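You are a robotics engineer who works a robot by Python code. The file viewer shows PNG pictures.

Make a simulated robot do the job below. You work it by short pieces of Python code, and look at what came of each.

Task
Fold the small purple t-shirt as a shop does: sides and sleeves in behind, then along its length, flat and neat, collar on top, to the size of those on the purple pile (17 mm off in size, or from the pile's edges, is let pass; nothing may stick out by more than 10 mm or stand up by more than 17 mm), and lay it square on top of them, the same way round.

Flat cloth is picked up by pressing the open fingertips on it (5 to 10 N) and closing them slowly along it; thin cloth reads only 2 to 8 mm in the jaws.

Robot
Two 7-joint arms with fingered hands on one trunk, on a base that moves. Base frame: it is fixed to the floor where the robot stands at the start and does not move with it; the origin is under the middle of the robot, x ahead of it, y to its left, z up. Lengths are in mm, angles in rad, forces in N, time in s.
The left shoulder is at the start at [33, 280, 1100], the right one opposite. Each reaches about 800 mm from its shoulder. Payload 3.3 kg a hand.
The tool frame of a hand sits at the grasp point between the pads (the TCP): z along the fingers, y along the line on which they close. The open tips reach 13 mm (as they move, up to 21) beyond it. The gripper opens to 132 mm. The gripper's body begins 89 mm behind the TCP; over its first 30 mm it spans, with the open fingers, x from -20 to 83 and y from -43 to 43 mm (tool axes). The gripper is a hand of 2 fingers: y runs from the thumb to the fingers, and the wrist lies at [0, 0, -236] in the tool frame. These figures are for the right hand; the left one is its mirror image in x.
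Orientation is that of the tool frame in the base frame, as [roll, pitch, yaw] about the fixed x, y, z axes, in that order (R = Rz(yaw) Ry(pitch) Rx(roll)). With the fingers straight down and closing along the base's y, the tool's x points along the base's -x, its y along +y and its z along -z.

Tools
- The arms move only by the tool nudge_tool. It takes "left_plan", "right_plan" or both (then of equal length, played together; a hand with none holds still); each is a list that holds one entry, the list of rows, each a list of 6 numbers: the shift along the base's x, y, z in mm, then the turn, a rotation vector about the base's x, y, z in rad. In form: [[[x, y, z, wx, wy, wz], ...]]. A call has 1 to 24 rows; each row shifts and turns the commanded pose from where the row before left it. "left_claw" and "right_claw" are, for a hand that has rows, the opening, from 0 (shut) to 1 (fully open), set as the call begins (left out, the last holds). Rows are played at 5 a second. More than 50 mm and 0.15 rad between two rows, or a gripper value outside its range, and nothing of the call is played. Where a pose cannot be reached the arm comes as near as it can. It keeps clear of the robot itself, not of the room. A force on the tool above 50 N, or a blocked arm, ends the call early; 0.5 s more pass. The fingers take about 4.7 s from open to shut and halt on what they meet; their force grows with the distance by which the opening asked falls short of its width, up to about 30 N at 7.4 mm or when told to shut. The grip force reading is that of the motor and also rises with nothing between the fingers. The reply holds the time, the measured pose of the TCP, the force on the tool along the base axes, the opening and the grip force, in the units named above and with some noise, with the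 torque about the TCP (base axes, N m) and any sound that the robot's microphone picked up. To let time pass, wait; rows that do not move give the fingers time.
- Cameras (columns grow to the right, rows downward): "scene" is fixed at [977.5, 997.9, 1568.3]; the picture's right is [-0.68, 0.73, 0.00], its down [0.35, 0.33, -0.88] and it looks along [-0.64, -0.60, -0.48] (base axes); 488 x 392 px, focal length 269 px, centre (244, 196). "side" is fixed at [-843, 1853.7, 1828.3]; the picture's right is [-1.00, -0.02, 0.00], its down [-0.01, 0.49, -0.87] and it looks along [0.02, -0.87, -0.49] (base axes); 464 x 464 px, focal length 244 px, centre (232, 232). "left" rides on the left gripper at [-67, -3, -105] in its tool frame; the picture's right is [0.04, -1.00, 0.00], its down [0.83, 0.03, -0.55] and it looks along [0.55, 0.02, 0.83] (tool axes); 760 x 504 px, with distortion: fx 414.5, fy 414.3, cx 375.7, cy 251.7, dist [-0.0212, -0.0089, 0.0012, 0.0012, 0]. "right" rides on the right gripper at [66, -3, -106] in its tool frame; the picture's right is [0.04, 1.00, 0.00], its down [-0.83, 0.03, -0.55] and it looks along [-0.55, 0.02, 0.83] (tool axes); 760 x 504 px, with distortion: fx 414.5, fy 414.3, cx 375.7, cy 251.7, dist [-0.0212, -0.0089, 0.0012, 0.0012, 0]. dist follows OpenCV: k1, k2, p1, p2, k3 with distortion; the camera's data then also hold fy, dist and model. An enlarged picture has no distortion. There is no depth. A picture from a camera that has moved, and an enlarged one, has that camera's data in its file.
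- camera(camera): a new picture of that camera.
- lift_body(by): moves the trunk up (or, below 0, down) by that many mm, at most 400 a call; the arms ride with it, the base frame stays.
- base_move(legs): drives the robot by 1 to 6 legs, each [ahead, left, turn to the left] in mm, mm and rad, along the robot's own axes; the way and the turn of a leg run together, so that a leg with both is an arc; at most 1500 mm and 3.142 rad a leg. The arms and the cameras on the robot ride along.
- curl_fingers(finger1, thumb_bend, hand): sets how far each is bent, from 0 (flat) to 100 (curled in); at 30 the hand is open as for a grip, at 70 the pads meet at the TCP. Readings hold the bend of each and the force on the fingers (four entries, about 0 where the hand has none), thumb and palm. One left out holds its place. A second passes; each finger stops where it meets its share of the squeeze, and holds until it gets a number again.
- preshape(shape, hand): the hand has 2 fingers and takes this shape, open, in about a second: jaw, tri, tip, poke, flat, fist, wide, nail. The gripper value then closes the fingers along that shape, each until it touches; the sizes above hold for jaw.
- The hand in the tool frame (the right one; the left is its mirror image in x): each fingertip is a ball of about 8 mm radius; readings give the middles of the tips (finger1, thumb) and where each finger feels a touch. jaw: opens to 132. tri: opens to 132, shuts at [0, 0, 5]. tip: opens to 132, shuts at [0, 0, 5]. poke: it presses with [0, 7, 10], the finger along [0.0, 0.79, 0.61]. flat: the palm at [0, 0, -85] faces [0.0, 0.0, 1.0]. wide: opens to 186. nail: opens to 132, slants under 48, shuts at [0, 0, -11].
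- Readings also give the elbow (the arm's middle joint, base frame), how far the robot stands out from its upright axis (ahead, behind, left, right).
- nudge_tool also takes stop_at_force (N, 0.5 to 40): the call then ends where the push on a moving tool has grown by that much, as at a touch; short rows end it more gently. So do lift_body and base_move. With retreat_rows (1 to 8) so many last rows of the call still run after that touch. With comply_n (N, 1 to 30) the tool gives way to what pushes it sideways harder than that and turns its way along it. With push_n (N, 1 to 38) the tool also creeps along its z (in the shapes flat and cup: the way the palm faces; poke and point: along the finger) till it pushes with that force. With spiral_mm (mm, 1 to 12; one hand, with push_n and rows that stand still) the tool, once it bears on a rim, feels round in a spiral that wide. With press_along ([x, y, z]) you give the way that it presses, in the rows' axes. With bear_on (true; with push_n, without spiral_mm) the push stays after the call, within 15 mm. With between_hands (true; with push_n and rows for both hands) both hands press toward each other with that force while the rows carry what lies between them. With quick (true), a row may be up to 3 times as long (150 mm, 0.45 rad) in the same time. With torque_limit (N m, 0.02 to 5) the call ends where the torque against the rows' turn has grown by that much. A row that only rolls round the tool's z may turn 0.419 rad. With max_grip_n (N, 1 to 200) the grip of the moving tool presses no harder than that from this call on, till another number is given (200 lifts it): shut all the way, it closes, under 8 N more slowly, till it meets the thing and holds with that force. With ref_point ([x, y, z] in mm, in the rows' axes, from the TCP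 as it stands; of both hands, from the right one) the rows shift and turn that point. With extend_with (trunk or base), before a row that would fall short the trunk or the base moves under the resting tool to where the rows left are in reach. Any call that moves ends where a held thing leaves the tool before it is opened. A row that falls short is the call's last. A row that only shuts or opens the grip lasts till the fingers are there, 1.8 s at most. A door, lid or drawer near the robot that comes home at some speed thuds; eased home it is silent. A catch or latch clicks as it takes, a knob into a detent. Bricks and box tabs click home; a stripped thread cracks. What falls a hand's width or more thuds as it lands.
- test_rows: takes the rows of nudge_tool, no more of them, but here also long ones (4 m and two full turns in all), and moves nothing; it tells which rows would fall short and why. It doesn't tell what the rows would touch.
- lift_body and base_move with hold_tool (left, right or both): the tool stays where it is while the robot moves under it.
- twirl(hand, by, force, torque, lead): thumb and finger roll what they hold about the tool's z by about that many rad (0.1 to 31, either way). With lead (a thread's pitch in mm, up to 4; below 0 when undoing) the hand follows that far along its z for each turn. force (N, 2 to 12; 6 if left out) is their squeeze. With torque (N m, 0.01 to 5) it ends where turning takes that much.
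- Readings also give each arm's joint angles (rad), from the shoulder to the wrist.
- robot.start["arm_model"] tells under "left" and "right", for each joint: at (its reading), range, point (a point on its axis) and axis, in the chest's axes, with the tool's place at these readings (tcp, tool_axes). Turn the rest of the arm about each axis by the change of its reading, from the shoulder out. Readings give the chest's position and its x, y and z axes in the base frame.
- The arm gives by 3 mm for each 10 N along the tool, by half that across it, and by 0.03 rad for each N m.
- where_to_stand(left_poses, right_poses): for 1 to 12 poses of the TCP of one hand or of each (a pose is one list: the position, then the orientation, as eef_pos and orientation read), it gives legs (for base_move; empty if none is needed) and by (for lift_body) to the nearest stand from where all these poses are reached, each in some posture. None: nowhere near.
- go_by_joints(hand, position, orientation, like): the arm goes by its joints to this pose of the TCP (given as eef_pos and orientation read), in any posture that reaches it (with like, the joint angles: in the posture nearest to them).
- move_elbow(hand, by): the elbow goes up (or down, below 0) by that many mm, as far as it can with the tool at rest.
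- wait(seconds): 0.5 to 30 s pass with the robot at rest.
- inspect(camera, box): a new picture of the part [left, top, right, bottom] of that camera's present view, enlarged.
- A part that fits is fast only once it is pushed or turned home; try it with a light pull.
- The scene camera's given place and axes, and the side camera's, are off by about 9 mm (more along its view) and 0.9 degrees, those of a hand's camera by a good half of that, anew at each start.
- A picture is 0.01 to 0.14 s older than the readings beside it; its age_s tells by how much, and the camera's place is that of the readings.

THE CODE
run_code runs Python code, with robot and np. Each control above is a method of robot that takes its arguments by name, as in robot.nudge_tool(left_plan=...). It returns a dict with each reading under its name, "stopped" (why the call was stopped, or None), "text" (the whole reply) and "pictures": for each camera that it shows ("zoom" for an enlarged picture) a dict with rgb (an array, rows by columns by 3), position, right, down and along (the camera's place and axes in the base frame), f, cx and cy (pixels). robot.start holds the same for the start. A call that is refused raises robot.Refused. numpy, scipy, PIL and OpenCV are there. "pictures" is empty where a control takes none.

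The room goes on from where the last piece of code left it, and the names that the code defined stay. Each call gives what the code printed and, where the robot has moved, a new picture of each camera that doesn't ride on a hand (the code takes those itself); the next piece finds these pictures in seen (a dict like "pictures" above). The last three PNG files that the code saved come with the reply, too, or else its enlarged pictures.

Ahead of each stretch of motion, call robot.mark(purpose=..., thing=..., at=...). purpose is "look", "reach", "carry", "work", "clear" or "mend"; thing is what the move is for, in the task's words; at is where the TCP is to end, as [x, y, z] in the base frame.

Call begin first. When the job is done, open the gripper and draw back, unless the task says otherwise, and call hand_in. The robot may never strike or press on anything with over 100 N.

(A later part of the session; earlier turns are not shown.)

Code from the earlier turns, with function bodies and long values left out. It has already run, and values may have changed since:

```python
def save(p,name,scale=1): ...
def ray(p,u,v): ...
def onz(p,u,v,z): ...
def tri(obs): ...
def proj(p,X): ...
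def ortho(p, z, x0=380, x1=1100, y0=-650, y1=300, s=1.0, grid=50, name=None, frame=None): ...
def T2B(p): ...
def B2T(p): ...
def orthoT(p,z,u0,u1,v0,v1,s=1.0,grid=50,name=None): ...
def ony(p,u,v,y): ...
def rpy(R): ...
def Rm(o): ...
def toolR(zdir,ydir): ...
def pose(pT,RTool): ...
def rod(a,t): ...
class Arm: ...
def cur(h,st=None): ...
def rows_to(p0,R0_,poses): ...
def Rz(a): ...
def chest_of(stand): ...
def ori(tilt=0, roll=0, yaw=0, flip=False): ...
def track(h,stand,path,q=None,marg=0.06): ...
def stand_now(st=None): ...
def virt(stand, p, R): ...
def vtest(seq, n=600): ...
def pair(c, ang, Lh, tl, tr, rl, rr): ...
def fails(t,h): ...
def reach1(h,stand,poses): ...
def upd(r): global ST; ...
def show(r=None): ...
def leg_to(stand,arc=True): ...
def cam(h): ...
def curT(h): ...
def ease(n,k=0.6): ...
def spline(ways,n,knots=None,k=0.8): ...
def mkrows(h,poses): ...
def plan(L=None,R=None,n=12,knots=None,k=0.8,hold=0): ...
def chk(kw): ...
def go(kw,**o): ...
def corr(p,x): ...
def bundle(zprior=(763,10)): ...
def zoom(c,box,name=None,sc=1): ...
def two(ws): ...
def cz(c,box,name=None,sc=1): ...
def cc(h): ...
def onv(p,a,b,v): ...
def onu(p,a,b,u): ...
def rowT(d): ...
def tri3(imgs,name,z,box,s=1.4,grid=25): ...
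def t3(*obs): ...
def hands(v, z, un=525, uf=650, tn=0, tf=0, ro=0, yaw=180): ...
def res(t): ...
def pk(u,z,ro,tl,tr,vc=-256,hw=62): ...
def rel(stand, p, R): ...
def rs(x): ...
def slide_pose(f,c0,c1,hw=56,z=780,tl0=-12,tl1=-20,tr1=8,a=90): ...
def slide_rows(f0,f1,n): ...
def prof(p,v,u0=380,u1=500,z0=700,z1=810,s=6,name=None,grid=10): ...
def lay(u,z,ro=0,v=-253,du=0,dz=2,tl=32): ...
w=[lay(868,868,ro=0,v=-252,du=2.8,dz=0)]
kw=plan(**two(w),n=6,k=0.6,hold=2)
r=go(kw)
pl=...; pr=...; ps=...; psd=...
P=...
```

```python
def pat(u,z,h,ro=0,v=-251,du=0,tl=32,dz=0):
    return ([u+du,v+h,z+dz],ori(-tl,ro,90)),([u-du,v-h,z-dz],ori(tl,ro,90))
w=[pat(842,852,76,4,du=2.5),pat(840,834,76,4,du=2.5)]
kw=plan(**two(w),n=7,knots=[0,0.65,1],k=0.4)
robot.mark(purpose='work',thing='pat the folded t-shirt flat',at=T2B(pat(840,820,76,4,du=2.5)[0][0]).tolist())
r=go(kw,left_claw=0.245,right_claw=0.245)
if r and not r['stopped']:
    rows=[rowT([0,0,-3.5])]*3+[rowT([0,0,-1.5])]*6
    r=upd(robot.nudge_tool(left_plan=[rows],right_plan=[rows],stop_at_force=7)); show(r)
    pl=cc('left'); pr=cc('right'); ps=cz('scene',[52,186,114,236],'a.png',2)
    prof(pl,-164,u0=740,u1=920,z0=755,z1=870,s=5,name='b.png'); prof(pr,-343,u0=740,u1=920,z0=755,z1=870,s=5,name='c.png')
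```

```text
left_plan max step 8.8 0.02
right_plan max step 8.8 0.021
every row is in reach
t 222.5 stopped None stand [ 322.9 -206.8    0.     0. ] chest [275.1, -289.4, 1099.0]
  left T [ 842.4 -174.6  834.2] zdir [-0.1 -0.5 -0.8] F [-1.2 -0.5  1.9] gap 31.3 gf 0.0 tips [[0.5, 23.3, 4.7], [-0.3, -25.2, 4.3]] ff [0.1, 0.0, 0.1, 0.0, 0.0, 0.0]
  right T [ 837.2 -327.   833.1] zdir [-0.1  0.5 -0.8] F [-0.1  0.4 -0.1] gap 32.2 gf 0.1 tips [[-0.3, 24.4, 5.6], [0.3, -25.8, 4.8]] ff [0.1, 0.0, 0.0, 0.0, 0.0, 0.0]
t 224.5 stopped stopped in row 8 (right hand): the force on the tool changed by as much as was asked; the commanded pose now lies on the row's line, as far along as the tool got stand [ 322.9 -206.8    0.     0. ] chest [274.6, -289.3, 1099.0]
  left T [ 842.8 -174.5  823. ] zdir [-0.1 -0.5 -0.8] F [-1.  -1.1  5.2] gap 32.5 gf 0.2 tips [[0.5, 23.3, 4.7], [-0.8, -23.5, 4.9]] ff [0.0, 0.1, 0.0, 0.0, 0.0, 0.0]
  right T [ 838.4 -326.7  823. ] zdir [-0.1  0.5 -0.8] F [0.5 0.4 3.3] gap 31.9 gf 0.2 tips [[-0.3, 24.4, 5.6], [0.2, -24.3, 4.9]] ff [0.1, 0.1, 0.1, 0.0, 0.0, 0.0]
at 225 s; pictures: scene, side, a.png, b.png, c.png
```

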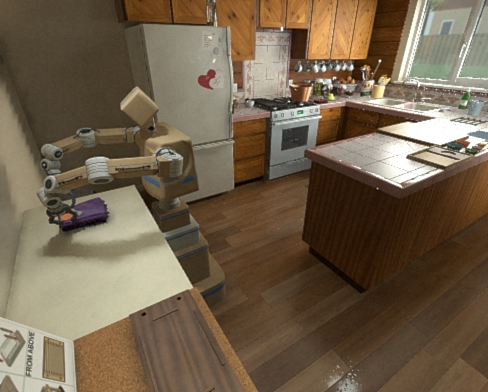

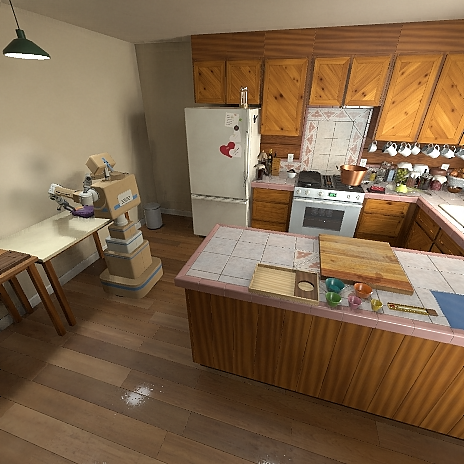

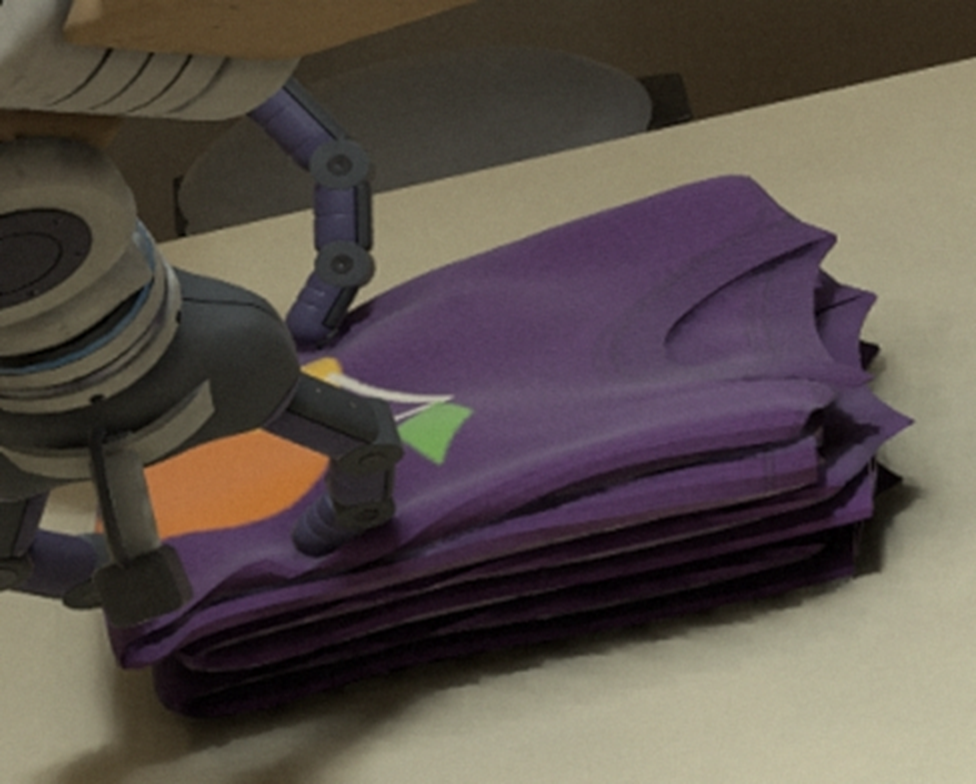

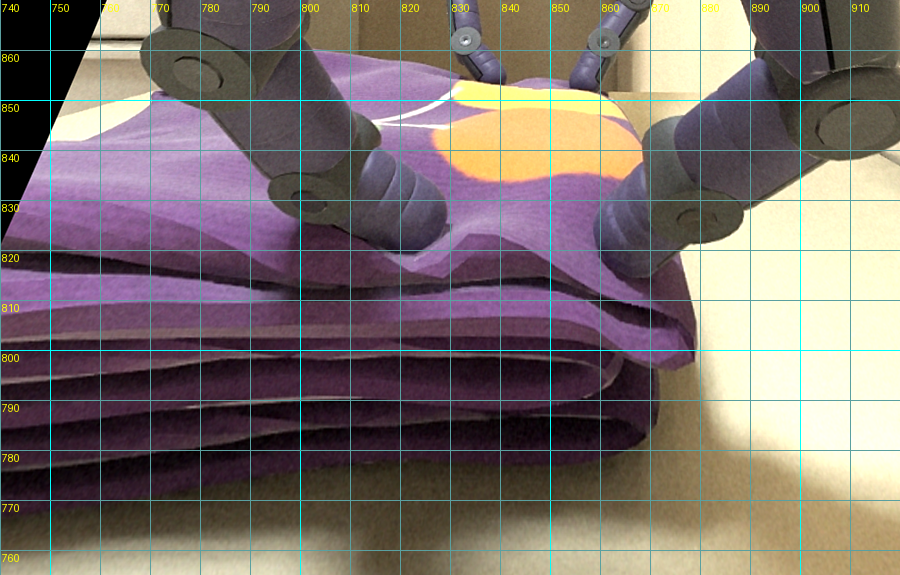

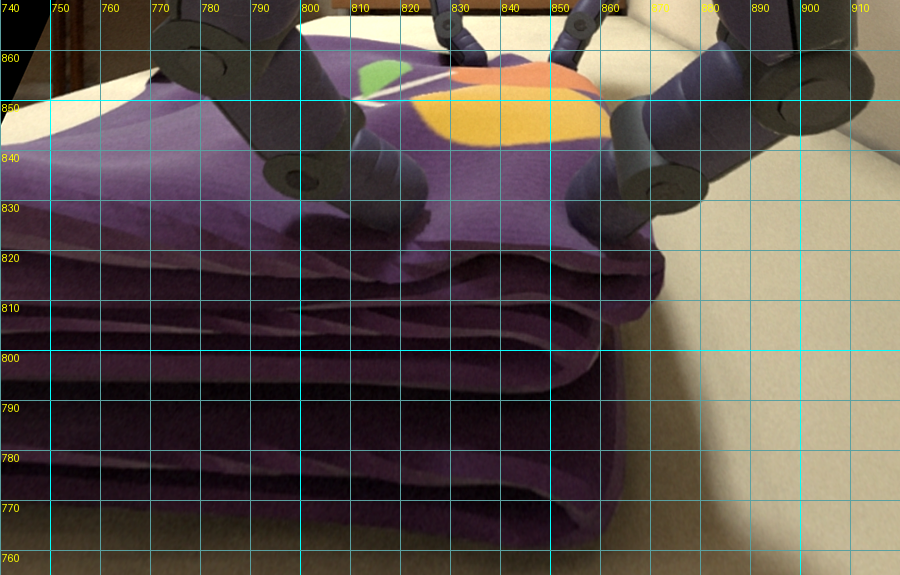

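```python
w=[pat(840,842,76,4,du=2.5),pat(839,854,58,4,du=2),pat(838,853,34,4,du=1.5)]
kw=plan(**two(w),n=7,knots=[0,0.35,0.68,1],k=0.4,hold=1)
robot.mark(purpose='work',thing='pat the folded t-shirt flat',at=T2B(pat(838,823,34,4,du=1.5)[0][0]).tolist())
r=go(kw)
if r:
    pl=cc('left'); pr=cc('right'); ps=cz('scene',[52,186,114,236],'a.png',2)
    save(pl,'b.png'); save(pr,'c.png')
```

```text
left_plan max step 12.9 0.003
right_plan max step 12.9 0.003
every row is in reach
t 226.4 stopped None stand [ 322.9 -206.8    0.     0. ] chest [275.1, -289.4, 1099.0]
  left T [ 839.3 -217.7  852.5] zdir [-0.1 -0.5 -0.8] F [-0.8 -1.2  1.7] gap 32.2 gf 0.0 tips [[0.5, 23.3, 4.7], [0.8, -24.1, 5.3]] ff [0.0, 0.0, 0.0, 0.0, 0.1, 0.0]
  right T [ 835.7 -284.9  852.3] zdir [-0.1  0.5 -0.8] F [-0.2  0.1 -0.6] gap 32.5 gf 0.1 tips [[-0.3, 24.4, 5.6], [-0.2, -24.7, 4.7]] ff [0.1, 0.0, 0.1, 0.0, 0.0, 0.0]
at 226 s; pictures: scene, side, a.png, b.png, c.png
```

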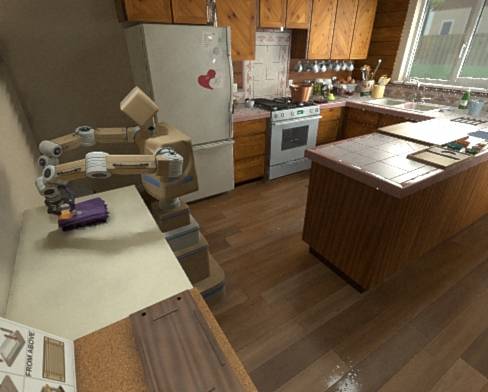

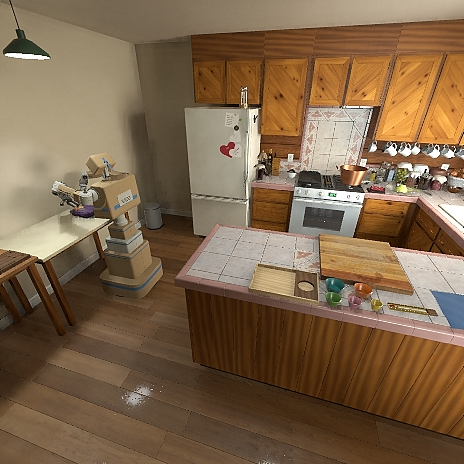

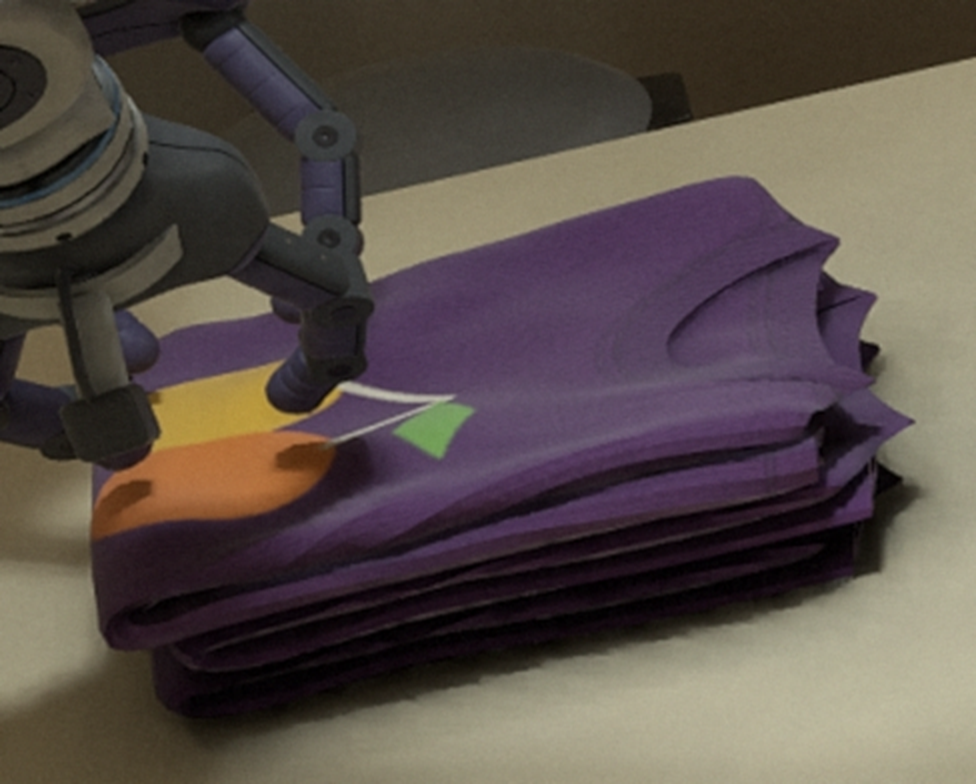

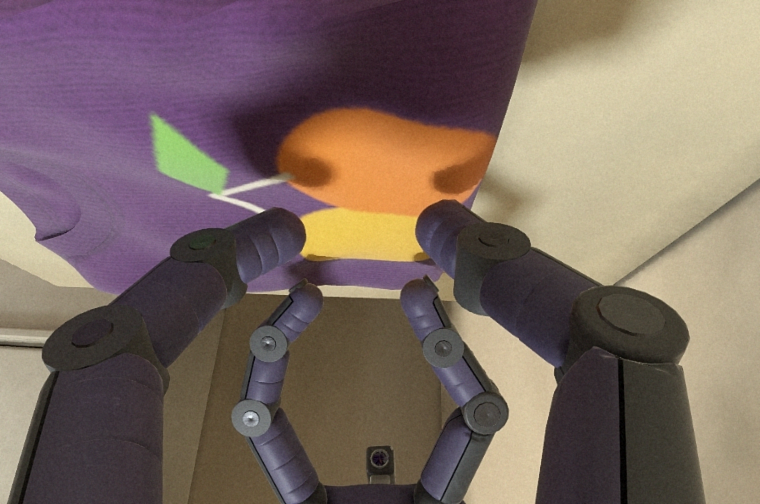

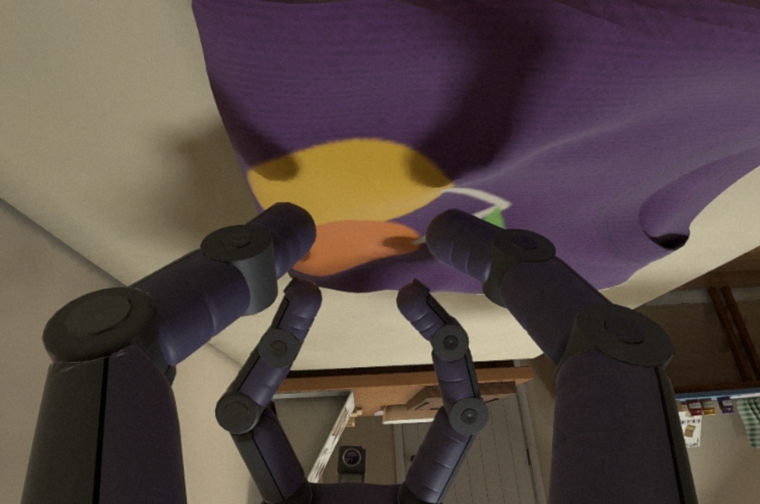

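```python
P={'leaf tip':[(pl,151,115),(ps,440/2,459/2)],
'stem apex':[(pl,208,195),(pr,511,205),(ps,455/2,398/2)],
'stem orange':[(pl,290,178),(pr,410,241)],
'notch':[(pl,335,208),(pr,388,222)]}
for k,v in P.items(): print(k,t3(*v))
def press(f=7,up=27,fast=5,dw=1):
    rows=[rowT([0,0,-4.5])]*fast+[rowT([0,0,-2])]*6+[rowT([0,0,0])]*dw+[rowT([0,0,up*0.35]),rowT([0,0,up*0.65])]
    r=upd(robot.nudge_tool(left_plan=[rows],right_plan=[rows],stop_at_force=f,retreat_rows=2+dw)); show(r); return r
r=press(fast=5,up=22)
w=[pat(800,853,48,2,du=1),pat(764,851,64,0,du=0)]
kw=plan(**two(w),n=7,k=0.5,hold=1)
robot.mark(purpose='work',thing='pat the folded t-shirt flat',at=T2B(pat(764,825,64)[0][0]).tolist())
r=go(kw)
if r:
    pl=cc('left'); pr=cc('right'); ps=cz('scene',[52,186,114,236],'a.png',2)
    save(pl,'b.png'); save(pr,'c.png')
```

```text
leaf tip (array([ 785.1, -190.5,  831.5]), [0.6, 0.6])
stem apex (array([ 776.7, -247.6,  821.6]), [2.0, 1.5, 2.8])
stem orange (array([ 814.8, -225.4,  825.6]), [0.9, 0.9])
notch (array([ 827. , -244.9,  825.7]), [0.1, 0.1])
t 230.3 stopped None stand [ 322.9 -206.8    0.     0. ] chest [275.2, -289.5, 1099.0]
  left T [ 839.2 -217.   844.6] zdir [-0.1 -0.5 -0.8] F [-1.3 -1.   1.8] gap 32.9 gf 0.1 tips [[0.5, 23.3, 4.7], [0.8, -24.1, 5.3]] ff [0.0, 0.0, 0.0, 0.0, 0.0, 0.1]
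  right T [ 835.6 -285.5  845.6] zdir [-0.1  0.5 -0.8] F [-0.1  0.2 -0.5] gap 34.1 gf 0.0 tips [[-0.4, 24.6, 4.3], [-0.5, -25.3, 3.6]] ff [0.0, 0.0, 0.1, 0.0, 0.1, 0.0]
left_plan max step 14.8 0.013
right_plan max step 14.1 0.013
every row is in reach
t 232.8 stopped None stand [ 322.9 -206.8    0.     0. ] chest [274.4, -289.3, 1099.0]
  left T [ 763.7 -186.9  851.8] zdir [-0.  -0.5 -0.8] F [-1.  -1.   1.6] gap 32.9 gf 0.0 tips [[0.5, 23.3, 4.7], [0.8, -24.1, 5.3]] ff [0.1, 0.0, 0.1, 0.0, 0.0, 0.0]
  right T [ 764.4 -314.7  851.6] zdir [-0.   0.5 -0.8] F [-0.2  0.4 -0.5] gap 34.1 gf 0.0 tips [[-0.4, 24.6, 4.3], [-0.5, -25.3, 3.6]] ff [0.0, 0.0, 0.0, 0.0, 0.0, 0.0]
at 233 s; pictures: scene, side, a.png, b.png, c.png
```

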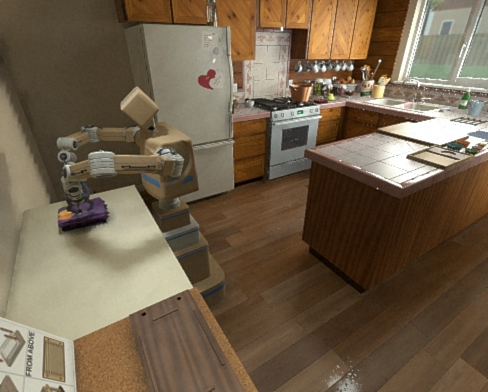

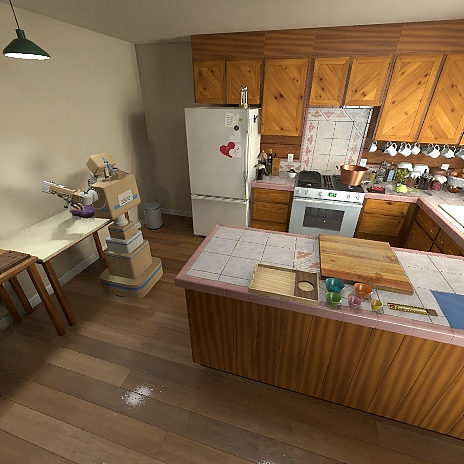

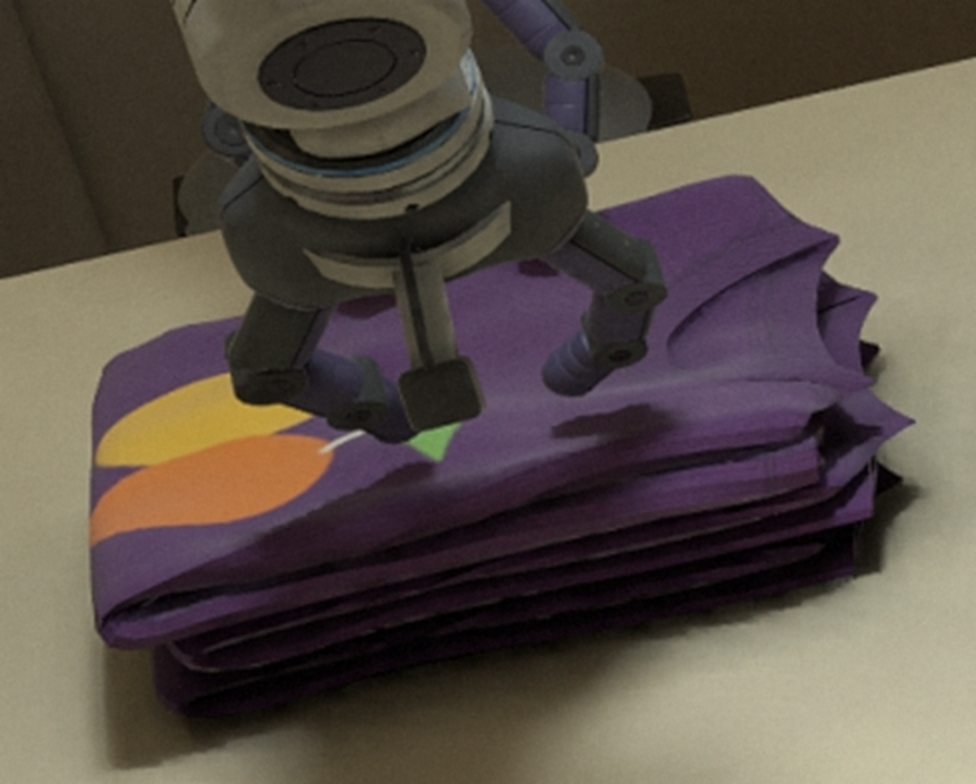

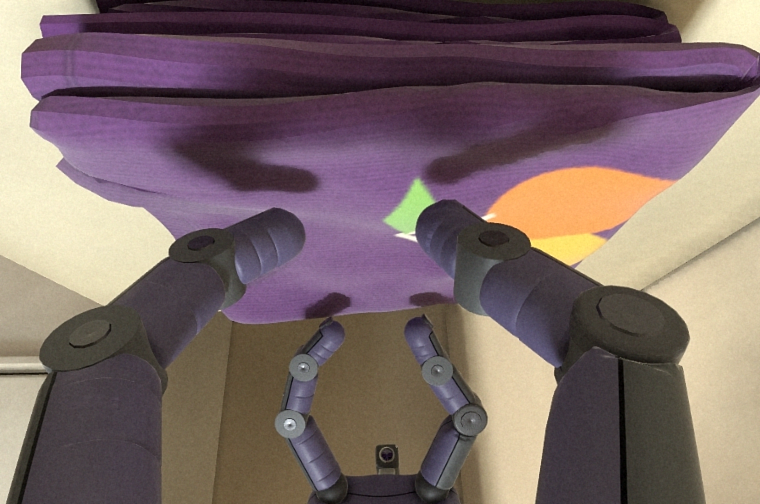

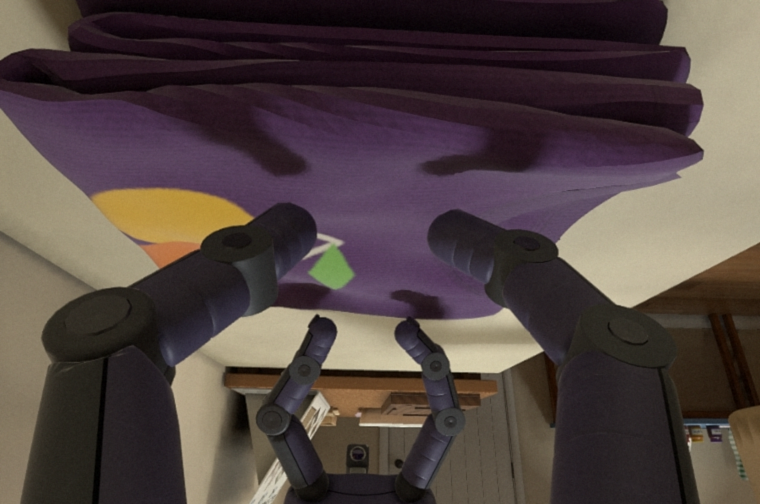

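```python
prof(pl,-163,u0=640,u1=900,z0=760,z1=860,s=4,name='a.png'); prof(pr,-343,u0=640,u1=900,z0=760,z1=860,s=4,name='b.png')
print('leaf tip',t3((pl,417,178),(pr,336,291)))
print('leaf side',t3((pl,383,223),(pr,355,275)))
print('stem apex',t3((pl,396,236),(pr,344,243)))
# silhouettes
for nm,p,pts,vs in (('right ridge',pl,[(235,322),(270,324),(310,321),(375,315),(420,309),(450,304)],(-315,-325,-335)),('left ridge',pr,[(500,313),(480,317),(440,318),(380,316),(330,311),(280,306)],(-172,-182,-192))):
    for v in vs: print(nm,v,[onv(p,x,y,v).round(0)[[0,2]].tolist() for x,y in pts])
print('hem L',t3((pl,24,50),(ps,818/2,480/2)),'sh L',t3((pl,31,120),(ps,815/2,420/2)))
print('sh R',t3((pr,703,153),(ps,750/2,180/2)), t3((pr,703,153),(pl,228,316)))
print('tip R',t3((pr,681,177),(ps,839/2,240/2)),'tip L',t3((pl,57,165),(ps,872/2,381/2)))
print('crest L',t3((pl,757,62),(ps,103/2,625/2)))
```

```text
leaf tip (array([ 782.9, -192.6,  826.5]), [0.2, 0.2])
leaf side (array([ 771.4, -221.5,  827.4]), [0.2, 0.2])
stem apex (array([ 777. , -246.2,  820.9]), [0.4, 0.4])
right ridge -315 [[683.0, 840.0], [704.0, 842.0], [728.0, 841.0], [766.0, 838.0], [792.0, 835.0], [810.0, 833.0]]
right ridge -325 [[679.0, 838.0], [701.0, 839.0], [726.0, 838.0], [765.0, 835.0], [793.0, 832.0], [812.0, 830.0]]
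right ridge -335 [[676.0, 835.0], [698.0, 837.0], [724.0, 835.0], [765.0, 832.0], [794.0, 829.0], [813.0, 827.0]]
left ridge -172 [[679.0, 831.0], [692.0, 834.0], [718.0, 835.0], [756.0, 835.0], [787.0, 833.0], [819.0, 830.0]]
left ridge -182 [[682.0, 834.0], [695.0, 837.0], [720.0, 838.0], [756.0, 838.0], [786.0, 836.0], [817.0, 833.0]]
left ridge -192 [[686.0, 837.0], [698.0, 840.0], [722.0, 841.0], [756.0, 841.0], [785.0, 839.0], [815.0, 836.0]]
hem L (array([ 682.9, -146.3,  814.6]), [0.6, 0.6]) sh L (array([ 679.4, -158.7,  828. ]), [1.0, 1.0])
sh R (array([ 676. , -338.6,  834.3]), [0.9, 0.9]) (array([ 670.7, -334.4,  831. ]), [0.1, 0.1])
tip R (array([ 654.3, -306.5,  818.6]), [1.0, 1.0]) tip L (array([ 659.7, -191.1,  818.8]), [1.6, 1.6])
crest L (array([ 879.9, -163.7,  814.5]), [4.3, 4.3])
at 233 s; pictures: a.png, b.png
```

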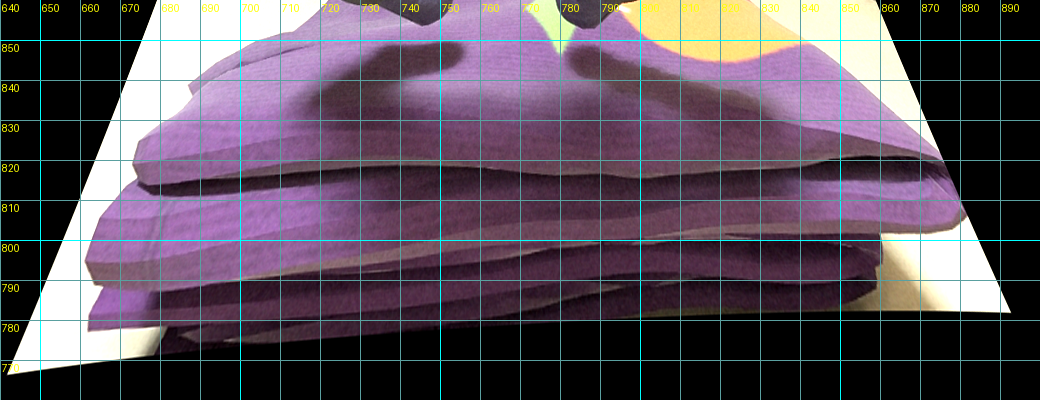

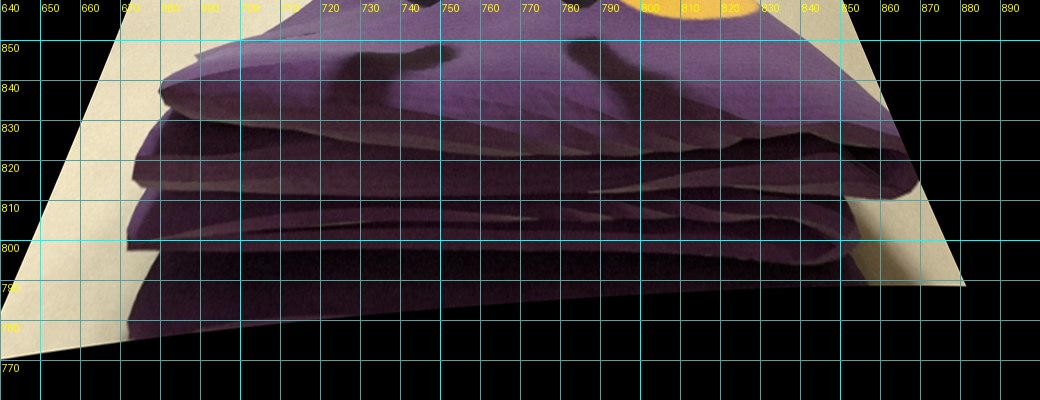

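```python
zl=cz('left',[0,0,270,180],'a.png'); zs=cz('scene',[92,202,114,226],'b.png',2); zd=cz('side',[78,204,94,222],'c.png',2)
print(zl['rgb'].shape,zs['rgb'].shape,zd['rgb'].shape)
```

```text
(505, 760, 3) (392, 488, 3) (464, 464, 3)
at 233 s; pictures: a.png, b.png, c.png
```

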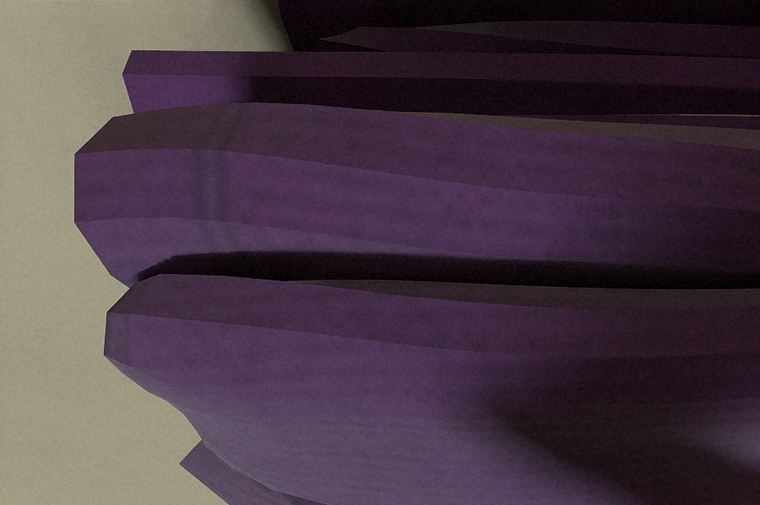

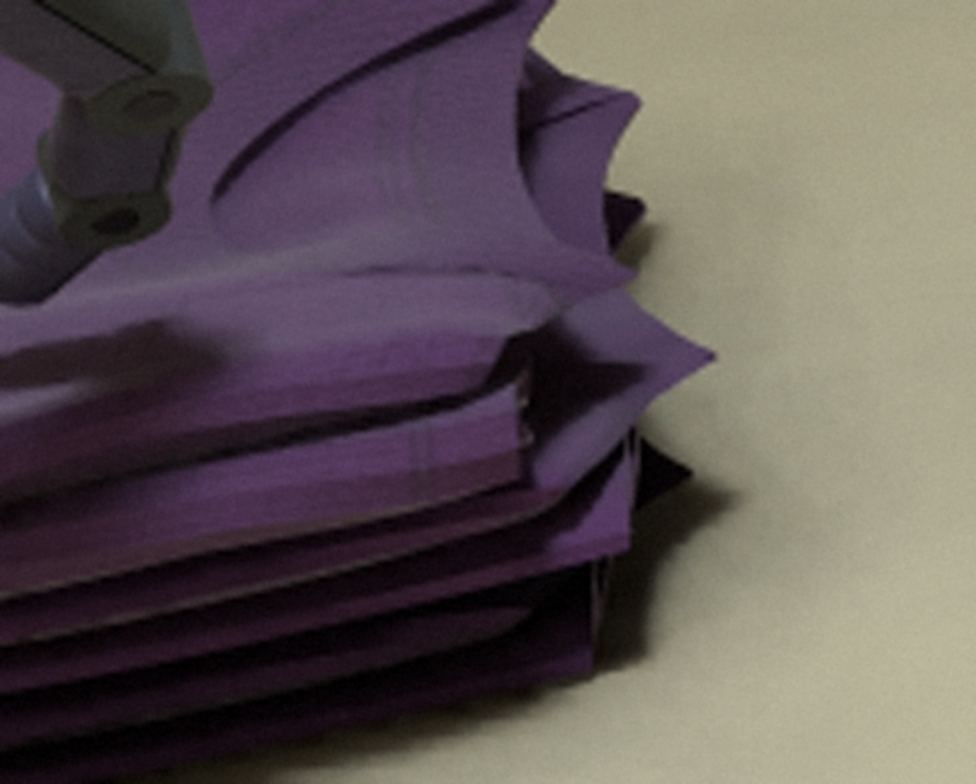

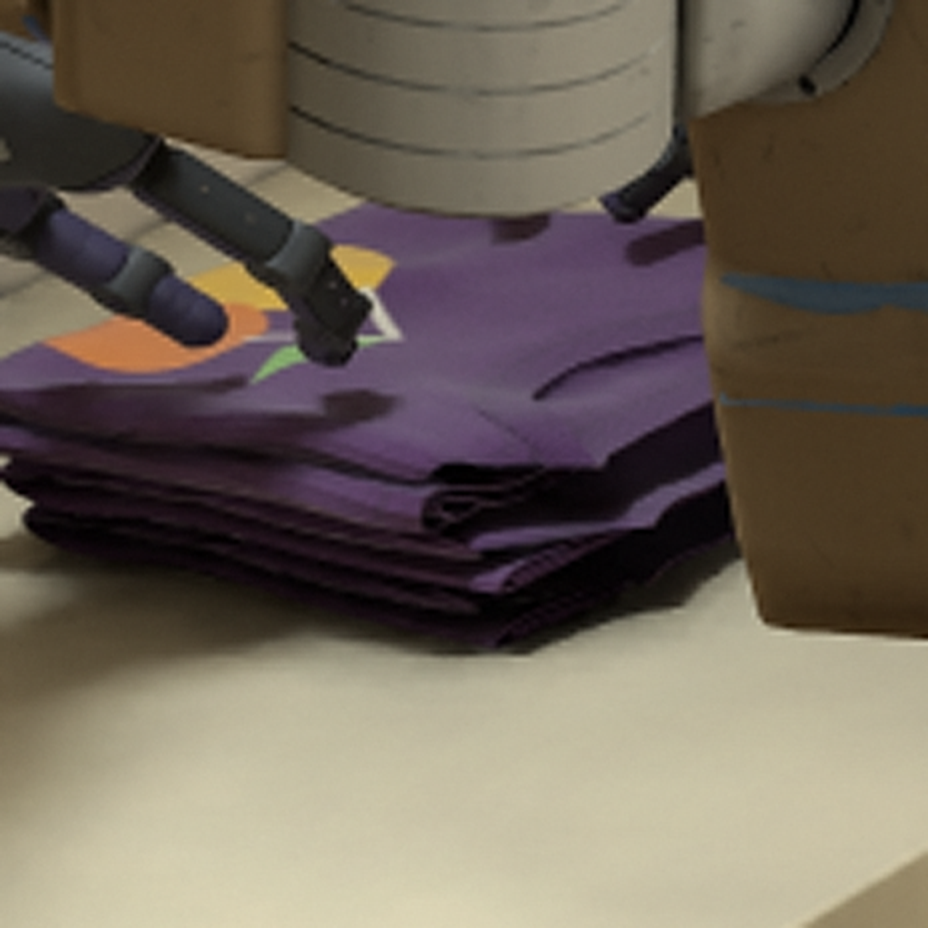

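```python
def tt(a,b,c=None):
    o=[(zl,)+a,(zs,b[0]/2,b[1]/2)]
    print(t3(*o),end=' ')
    if c: 
        print(t3(o[0],(zd,c[0]/2,c[1]/2)),t3(*o,(zd,c[0]/2,c[1]/2)),end='')
    print()
print('hem mid');tt((75,154),(518,447),(421,515))
print('hem low');tt((112,117),(521,482),(428,530))
print('hem up');tt((75,222),(513,405),(422,500))
print('pile hem');tt((131,51),(628,549),(497,593))
print('shoulder');tt((107,312),(497,362),(438,468))
print('shoulder low');tt((160,274),(482,390),(432,482))
print('tipL');tt((179,463),(640,272),(603,468))
print('lower pile sh');tt((318,40),(530,612),(482,610))
```

```text
hem mid
(array([ 683. , -146.2,  818.1]), [1.1, 1.1]) (array([ 678.6, -150. ,  813.3]), [0.9, 0.9]) (array([ 680.6, -150.4,  814.6]), [2.2, 2.8, 1.9])
hem low
(array([ 683.9, -147. ,  811.8]), [0.7, 0.7]) (array([ 679.4, -151.1,  807.4]), [1.3, 1.3]) (array([ 681.4, -151.5,  808.3]), [2.3, 2.6, 2.0])
hem up
(array([ 682.1, -149.5,  823.5]), [1.5, 1.5]) (array([ 678.3, -152.4,  818.3]), [0.0, 0.0]) (array([ 679.9, -152.9,  819.9]), [1.6, 3.3, 2.2])
pile hem
(array([ 671.8, -155.3,  790.1]), [0.7, 0.7]) (array([ 667.8, -158.7,  784.9]), [0.5, 0.5]) (array([ 669.6, -159.1,  786.1]), [1.8, 2.8, 1.9])
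shoulder
(array([ 682.4, -155.1,  828.9]), [1.3, 1.3]) (array([ 677.7, -159.6,  824.5]), [1.4, 1.4]) (array([ 679.8, -160. ,  825.6]), [2.6, 2.8, 1.9])
shoulder low
(array([ 685.7, -155.3,  824.3]), [1.6, 1.6]) (array([ 681.5, -159.6,  819.5]), [1.3, 1.3]) (array([ 683.3, -160. ,  820.8]), [2.5, 2.9, 1.7])
tipL
(array([ 658.4, -191.9,  818.5]), [1.5, 1.5]) (array([ 653.4, -196.6,  813.1]), [0.1, 0.1]) (array([ 655.6, -197.2,  814.4]), [2.1, 3.6, 2.1])
lower pile sh
(array([ 687.6, -160. ,  781.4]), [0.1, 0.1]) (array([ 682.7, -165. ,  774.4]), [0.3, 0.3]) (array([ 685. , -165.5,  775.7]), [2.1, 3.5, 2.3])
at 233 s; pictures: none, as the robot has not moved
```

```python
robot.mark(purpose='work',thing='pat the side folds of the t-shirt flat',at=T2B(pat(758,823,81,v=-251)[0][0]).tolist())
kw=plan(**two([pat(758,848,81,v=-251)]),n=4,k=0.5)
r=go(kw,left_claw=0.36,right_claw=0.36)
r=press(fast=4,up=24,dw=2)
robot.mark(purpose='work',thing='pat the side folds of the t-shirt flat',at=T2B(pat(725,823,80,v=-249.5)[0][0]).tolist())
kw=plan(**two([pat(741,853,80.5,v=-250),pat(725,851,80,v=-249.5)]),n=5,k=0.5,hold=1)
r=go(kw)
if r:
    pl=cc('left'); pr=cc('right'); ps=cz('scene',[52,186,114,236],'a.png',2)
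    save(pl,'b.png'); save(pr,'c.png')
```

```text
left_plan max step 5.5 0.0
right_plan max step 5.7 0.002
every row is in reach
t 234.1 stopped None stand [ 322.9 -206.8    0.     0. ] chest [274.4, -289.3, 1099.0]
  left T [ 757.9 -170.6  847.1] zdir [-0.  -0.5 -0.8] F [-1.4 -0.9  1.6] gap 47.7 gf 0.0 tips [[-0.1, 32.0, 4.4], [-0.2, -32.4, 4.8]] ff [0.0, 0.0, 0.0, 0.0, 0.0, 0.0]
  right T [ 757.6 -332.2  847.5] zdir [-0.   0.5 -0.8] F [-0.2  0.4 -0.5] gap 47.7 gf 0.0 tips [[-0.2, 30.0, 4.7], [-0.1, -32.5, 5.4]] ff [0.0, 0.0, 0.0, 0.0, 0.0, 0.1]
t 237.8 stopped None stand [ 322.9 -206.8    0.     0. ] chest [274.2, -289.2, 1099.0]
  left T [ 758.9 -169.8  846.3] zdir [-0.  -0.5 -0.8] F [-0.8 -0.9  1.8] gap 47.4 gf 0.0 tips [[-0.1, 32.0, 4.4], [-0.2, -32.4, 4.8]] ff [0.0, 0.1, 0.0, 0.0, 0.0, 0.0]
  right T [ 759.1 -332.3  845.6] zdir [-0.   0.5 -0.8] F [-0.4  0.6 -0.9] gap 47.1 gf 0.1 tips [[-1.0, 32.5, 5.3], [0.0, -33.0, 5.0]] ff [0.1, 0.1, 0.0, 0.1, 0.0, 0.0]
left_plan max step 8.6 0.001
right_plan max step 8.9 0.002
every row is in reach
t 239.2 stopped None stand [ 322.9 -206.8    0.     0. ] chest [274.0, -289.2, 1099.0]
  left T [ 724.6 -169.6  850.7] zdir [-0.  -0.5 -0.8] F [-1.4 -0.7  1.6] gap 47.7 gf 0.0 tips [[-0.2, 31.1, 5.0], [-0.2, -32.0, 3.8]] ff [0.0, 0.1, 0.0, 0.1, 0.0, 0.0]
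  right T [ 724.7 -329.3  851.2] zdir [-0.   0.5 -0.8] F [-0.1  0.5 -0.4] gap 46.8 gf 0.0 tips [[-1.0, 32.5, 5.3], [0.8, -31.7, 3.9]] ff [0.1, 0.0, 0.1, 0.0, 0.1, 0.1]
at 239 s; pictures: scene, side, a.png, b.png, c.png
```

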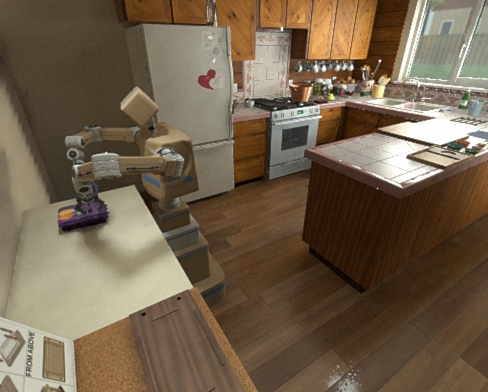

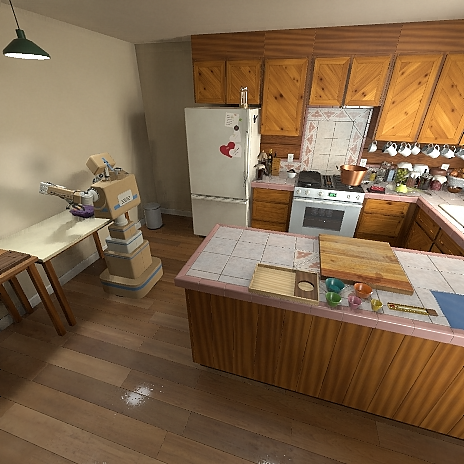

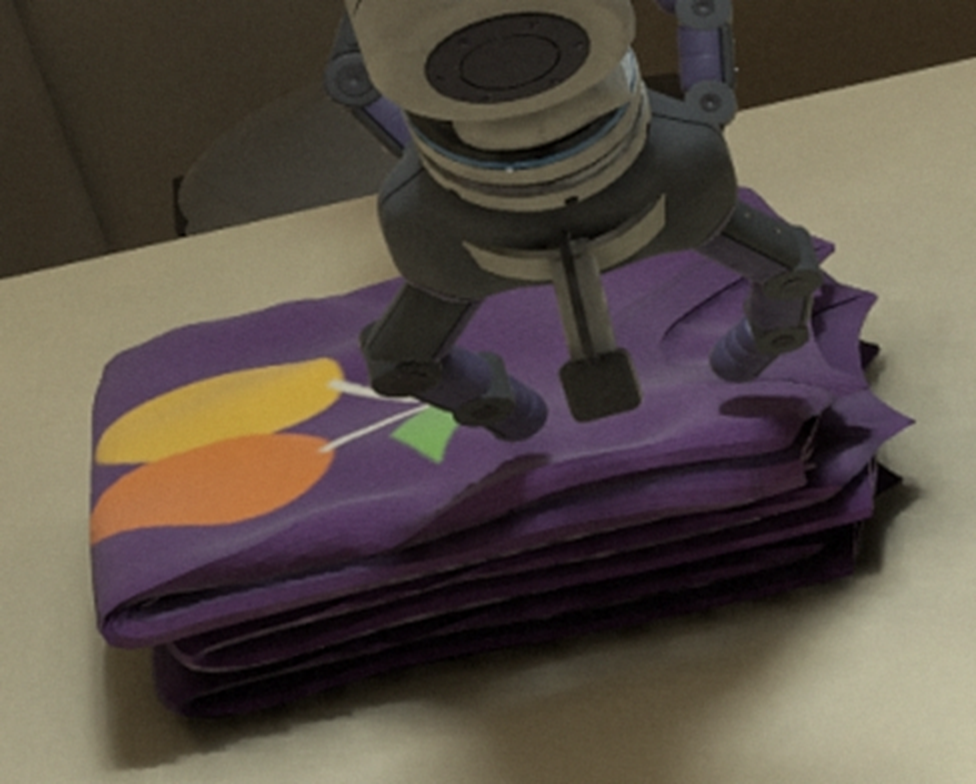

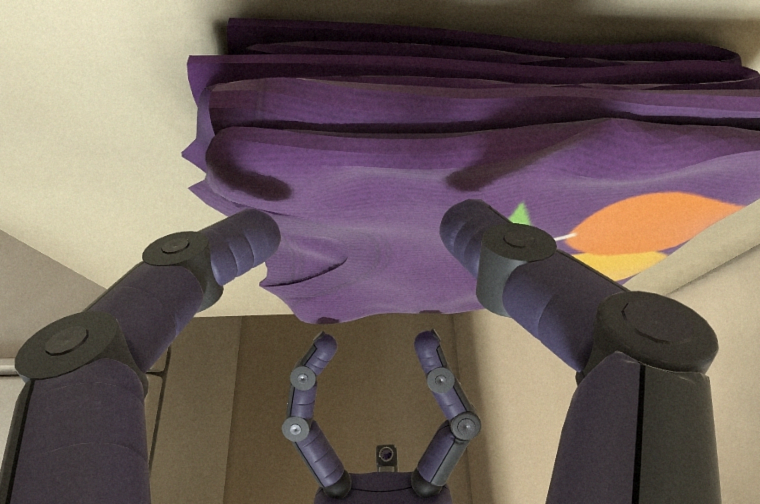

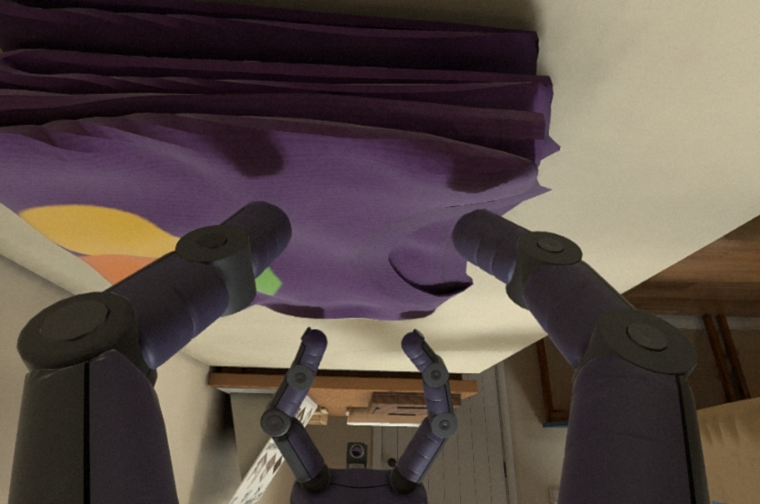

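```python
def sil(p,xs,y0,y1):
    # lowest purple pixel in each column between y0 and y1 (far silhouette in a hand camera's picture)
    im=np.asarray(p['rgb']).astype(float); out=[]
    for x in xs:
        col=im[y0:y1,x-1:x+2].mean(1); pur=(col[:,2]-col[:,1])>4
        k=0
        while k<len(pur) and (pur[k] or pur[k:k+3].any()): k+=1
        out.append((x,y0+k-0.5))
    return out
def ridges(pl,pr,xl,xr,y0=285,y1=335):
    for nm,p,xs,v in (('right',pl,xl,-331),('left',pr,xr,-171)):
        print(nm,[onv(p,x,y,v).round(0)[[0,2]].astype(int).tolist() for x,y in sil(p,xs,y0,y1)])
ridges(pl,pr,range(300,470,15),range(285,460,15),y0=298)
zl=cz('left',[150,10,450,210],'a.png'); zs=cz('scene',[86,200,114,226],'b.png',2); zr=cz('right',[300,20,600,220],'c.png')
```

```text
right [[676, 830], [686, 833], [696, 832], [706, 832], [716, 829], [726, 827], [736, 826], [746, 827], [756, 827], [766, 826], [776, 828], [786, 827]]
left [[778, 830], [768, 831], [758, 832], [748, 833], [738, 832], [728, 832], [718, 832], [708, 833], [698, 832], [688, 829], [678, 824], [667, 816]]
at 239 s; pictures: a.png, b.png, c.png
```

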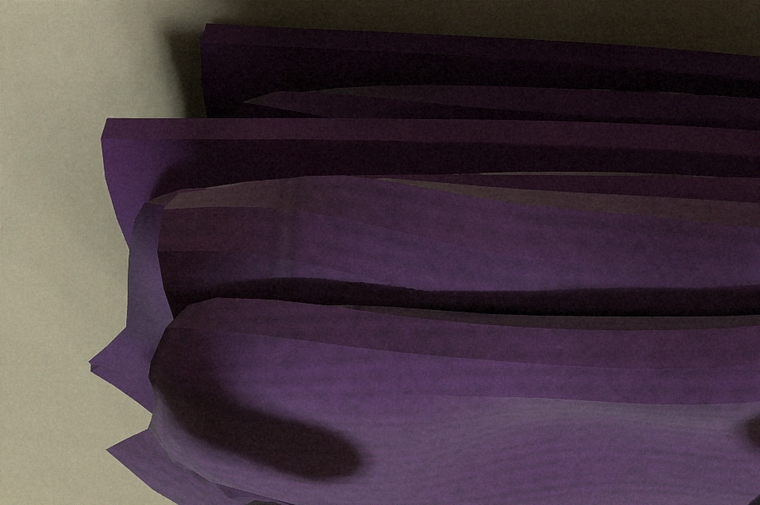

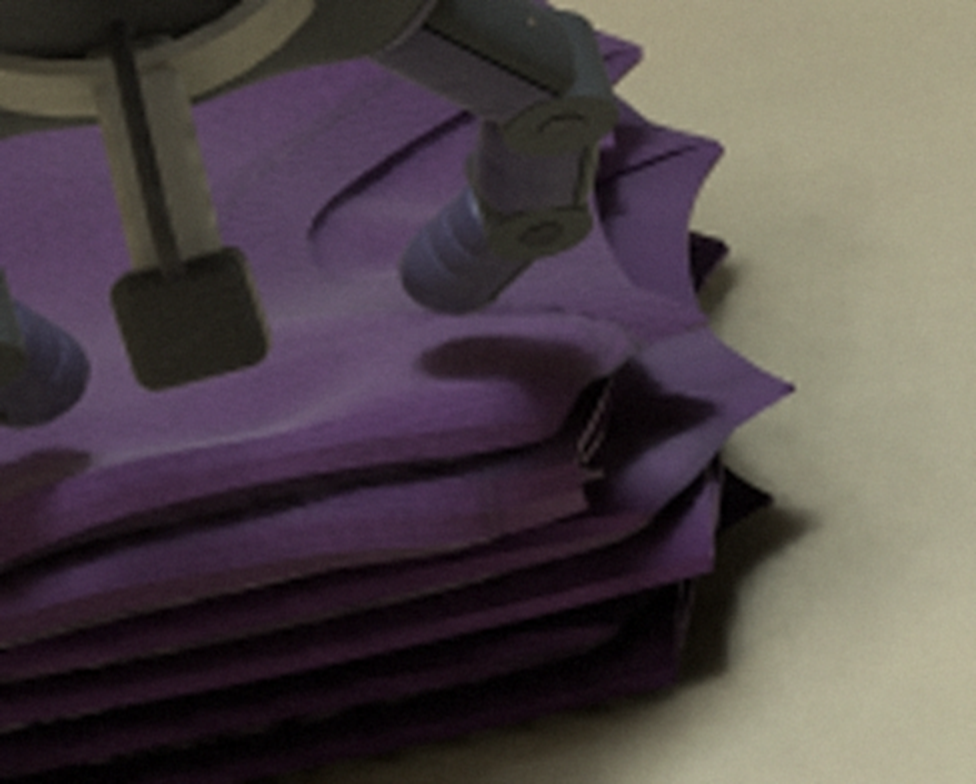

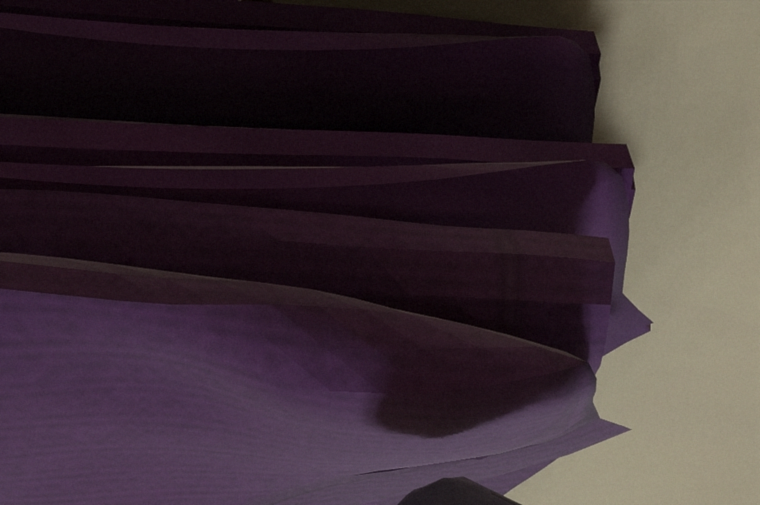

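```python
print('hem mid');tt((160,208),(583,490))
print('hem low');tt((180,190),(586,511))
print('hem up');tt((160,251),(578,465))
print('hem stitch low');tt((295,178),(490,540))
print('pile hem');tt((107,118),(712,571))
print('shoulder');tt((172,320),(570,420))
print('shoulder low');tt((215,299),(545,442))
print('tipL');tt((106,449),(703,328))
print('pile tipL');tt((89,366),(795,388))
print('tipR',t3((zr,631,430),(zs,643/2,52/2)),'pile tipR',t3((zr,651,326),(zs,723/2,150/2)))
for nm,(x,y),z in (('our hem R',(612,262),808),('our hem R low',(608,238),804),('pile hem R',(627,144),783),('pile hem R2',(634,168),786),('low hem R',(594,32),764),('our sh R',(596,378),826)):
    print(nm,B2T(onz(zr,x,y,z)).round(0))
```

```text
hem mid
(array([ 687.1, -142. ,  819.1]), [0.6, 0.6]) 
hem low
(array([ 687.5, -144.5,  813.7]), [0.6, 0.6]) 
hem up
(array([ 686.6, -144.5,  822.7]), [0.6, 0.6]) 
hem stitch low
(array([ 702. , -141.1,  815.5]), [0.1, 0.1]) 
pile hem
(array([ 671.6, -153.3,  791.2]), [0.5, 0.5]) 
shoulder
(array([ 686.1, -150.6,  827.5]), [1.1, 1.1]) 
shoulder low
(array([ 690.7, -150.2,  825. ]), [1.1, 1.1]) 
tipL
(array([ 661.9, -186.2,  819.9]), [0.6, 0.6]) 
pile tipL
(array([ 650.7, -196. ,  797.7]), [1.3, 1.3]) 
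tipR (array([ 655.9, -306.3,  816.4]), [1.0, 1.0]) pile tipR (array([ 647.7, -303.9,  793.7]), [0.9, 0.9])
our hem R [ 668. -333.  808.]
our hem R low [ 668. -334.  804.]
pile hem R [ 661. -331.  783.]
pile hem R2 [ 660. -330.  786.]
low hem R [ 665. -335.  764.]
our sh R [ 672. -332.  826.]
at 239 s; pictures: none, as the robot has not moved
```

```python
Rl=ori(-32,0,90)
robot.mark(purpose='work',thing='tuck the hem of the t-shirt in, square with the pile',at=T2B([728,-150,816]).tolist())
kw=plan(L=[([727,-145,848],Rl),([728,-130,832],Rl),([728,-129,818],Rl),([728,-138,816],Rl),([728,-150,816],Rl)],n=14,knots=[0,0.2,0.37,0.52,0.7,1],k=0.4,hold=2)
r=go(kw)
if r:
    pl=cc('left'); save(pl,'a.png'); pr=cc('right'); save(pr,'c.png'); zs=cz('scene',[52,186,114,236],'b.png',2)
```

```text
left_plan max step 11.9 0.0
every row is in reach
t 242.7 stopped None stand [ 322.9 -206.8    0.     0. ] chest [274.2, -289.1, 1098.6]
  left T [ 728.2 -150.   816.4] zdir [-0.  -0.5 -0.8] F [-1.2 -0.6  1.9] gap 48.0 gf 0.0 tips [[0.1, 31.8, 5.2], [-0.2, -32.0, 3.8]] ff [0.0, 0.0, 0.0, 0.2, 0.0, 0.0]
  right T [ 724.8 -329.3  851.2] zdir [-0.   0.5 -0.8] F [-0.1  0.5 -0.4] gap 46.8 gf 0.1 tips [[-1.0, 32.5, 5.3], [0.8, -31.7, 3.9]] ff [0.0, 0.0, 0.1, 0.0, 0.0, 0.0]
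at 243 s; pictures: scene, side, a.png, c.png, b.png
```

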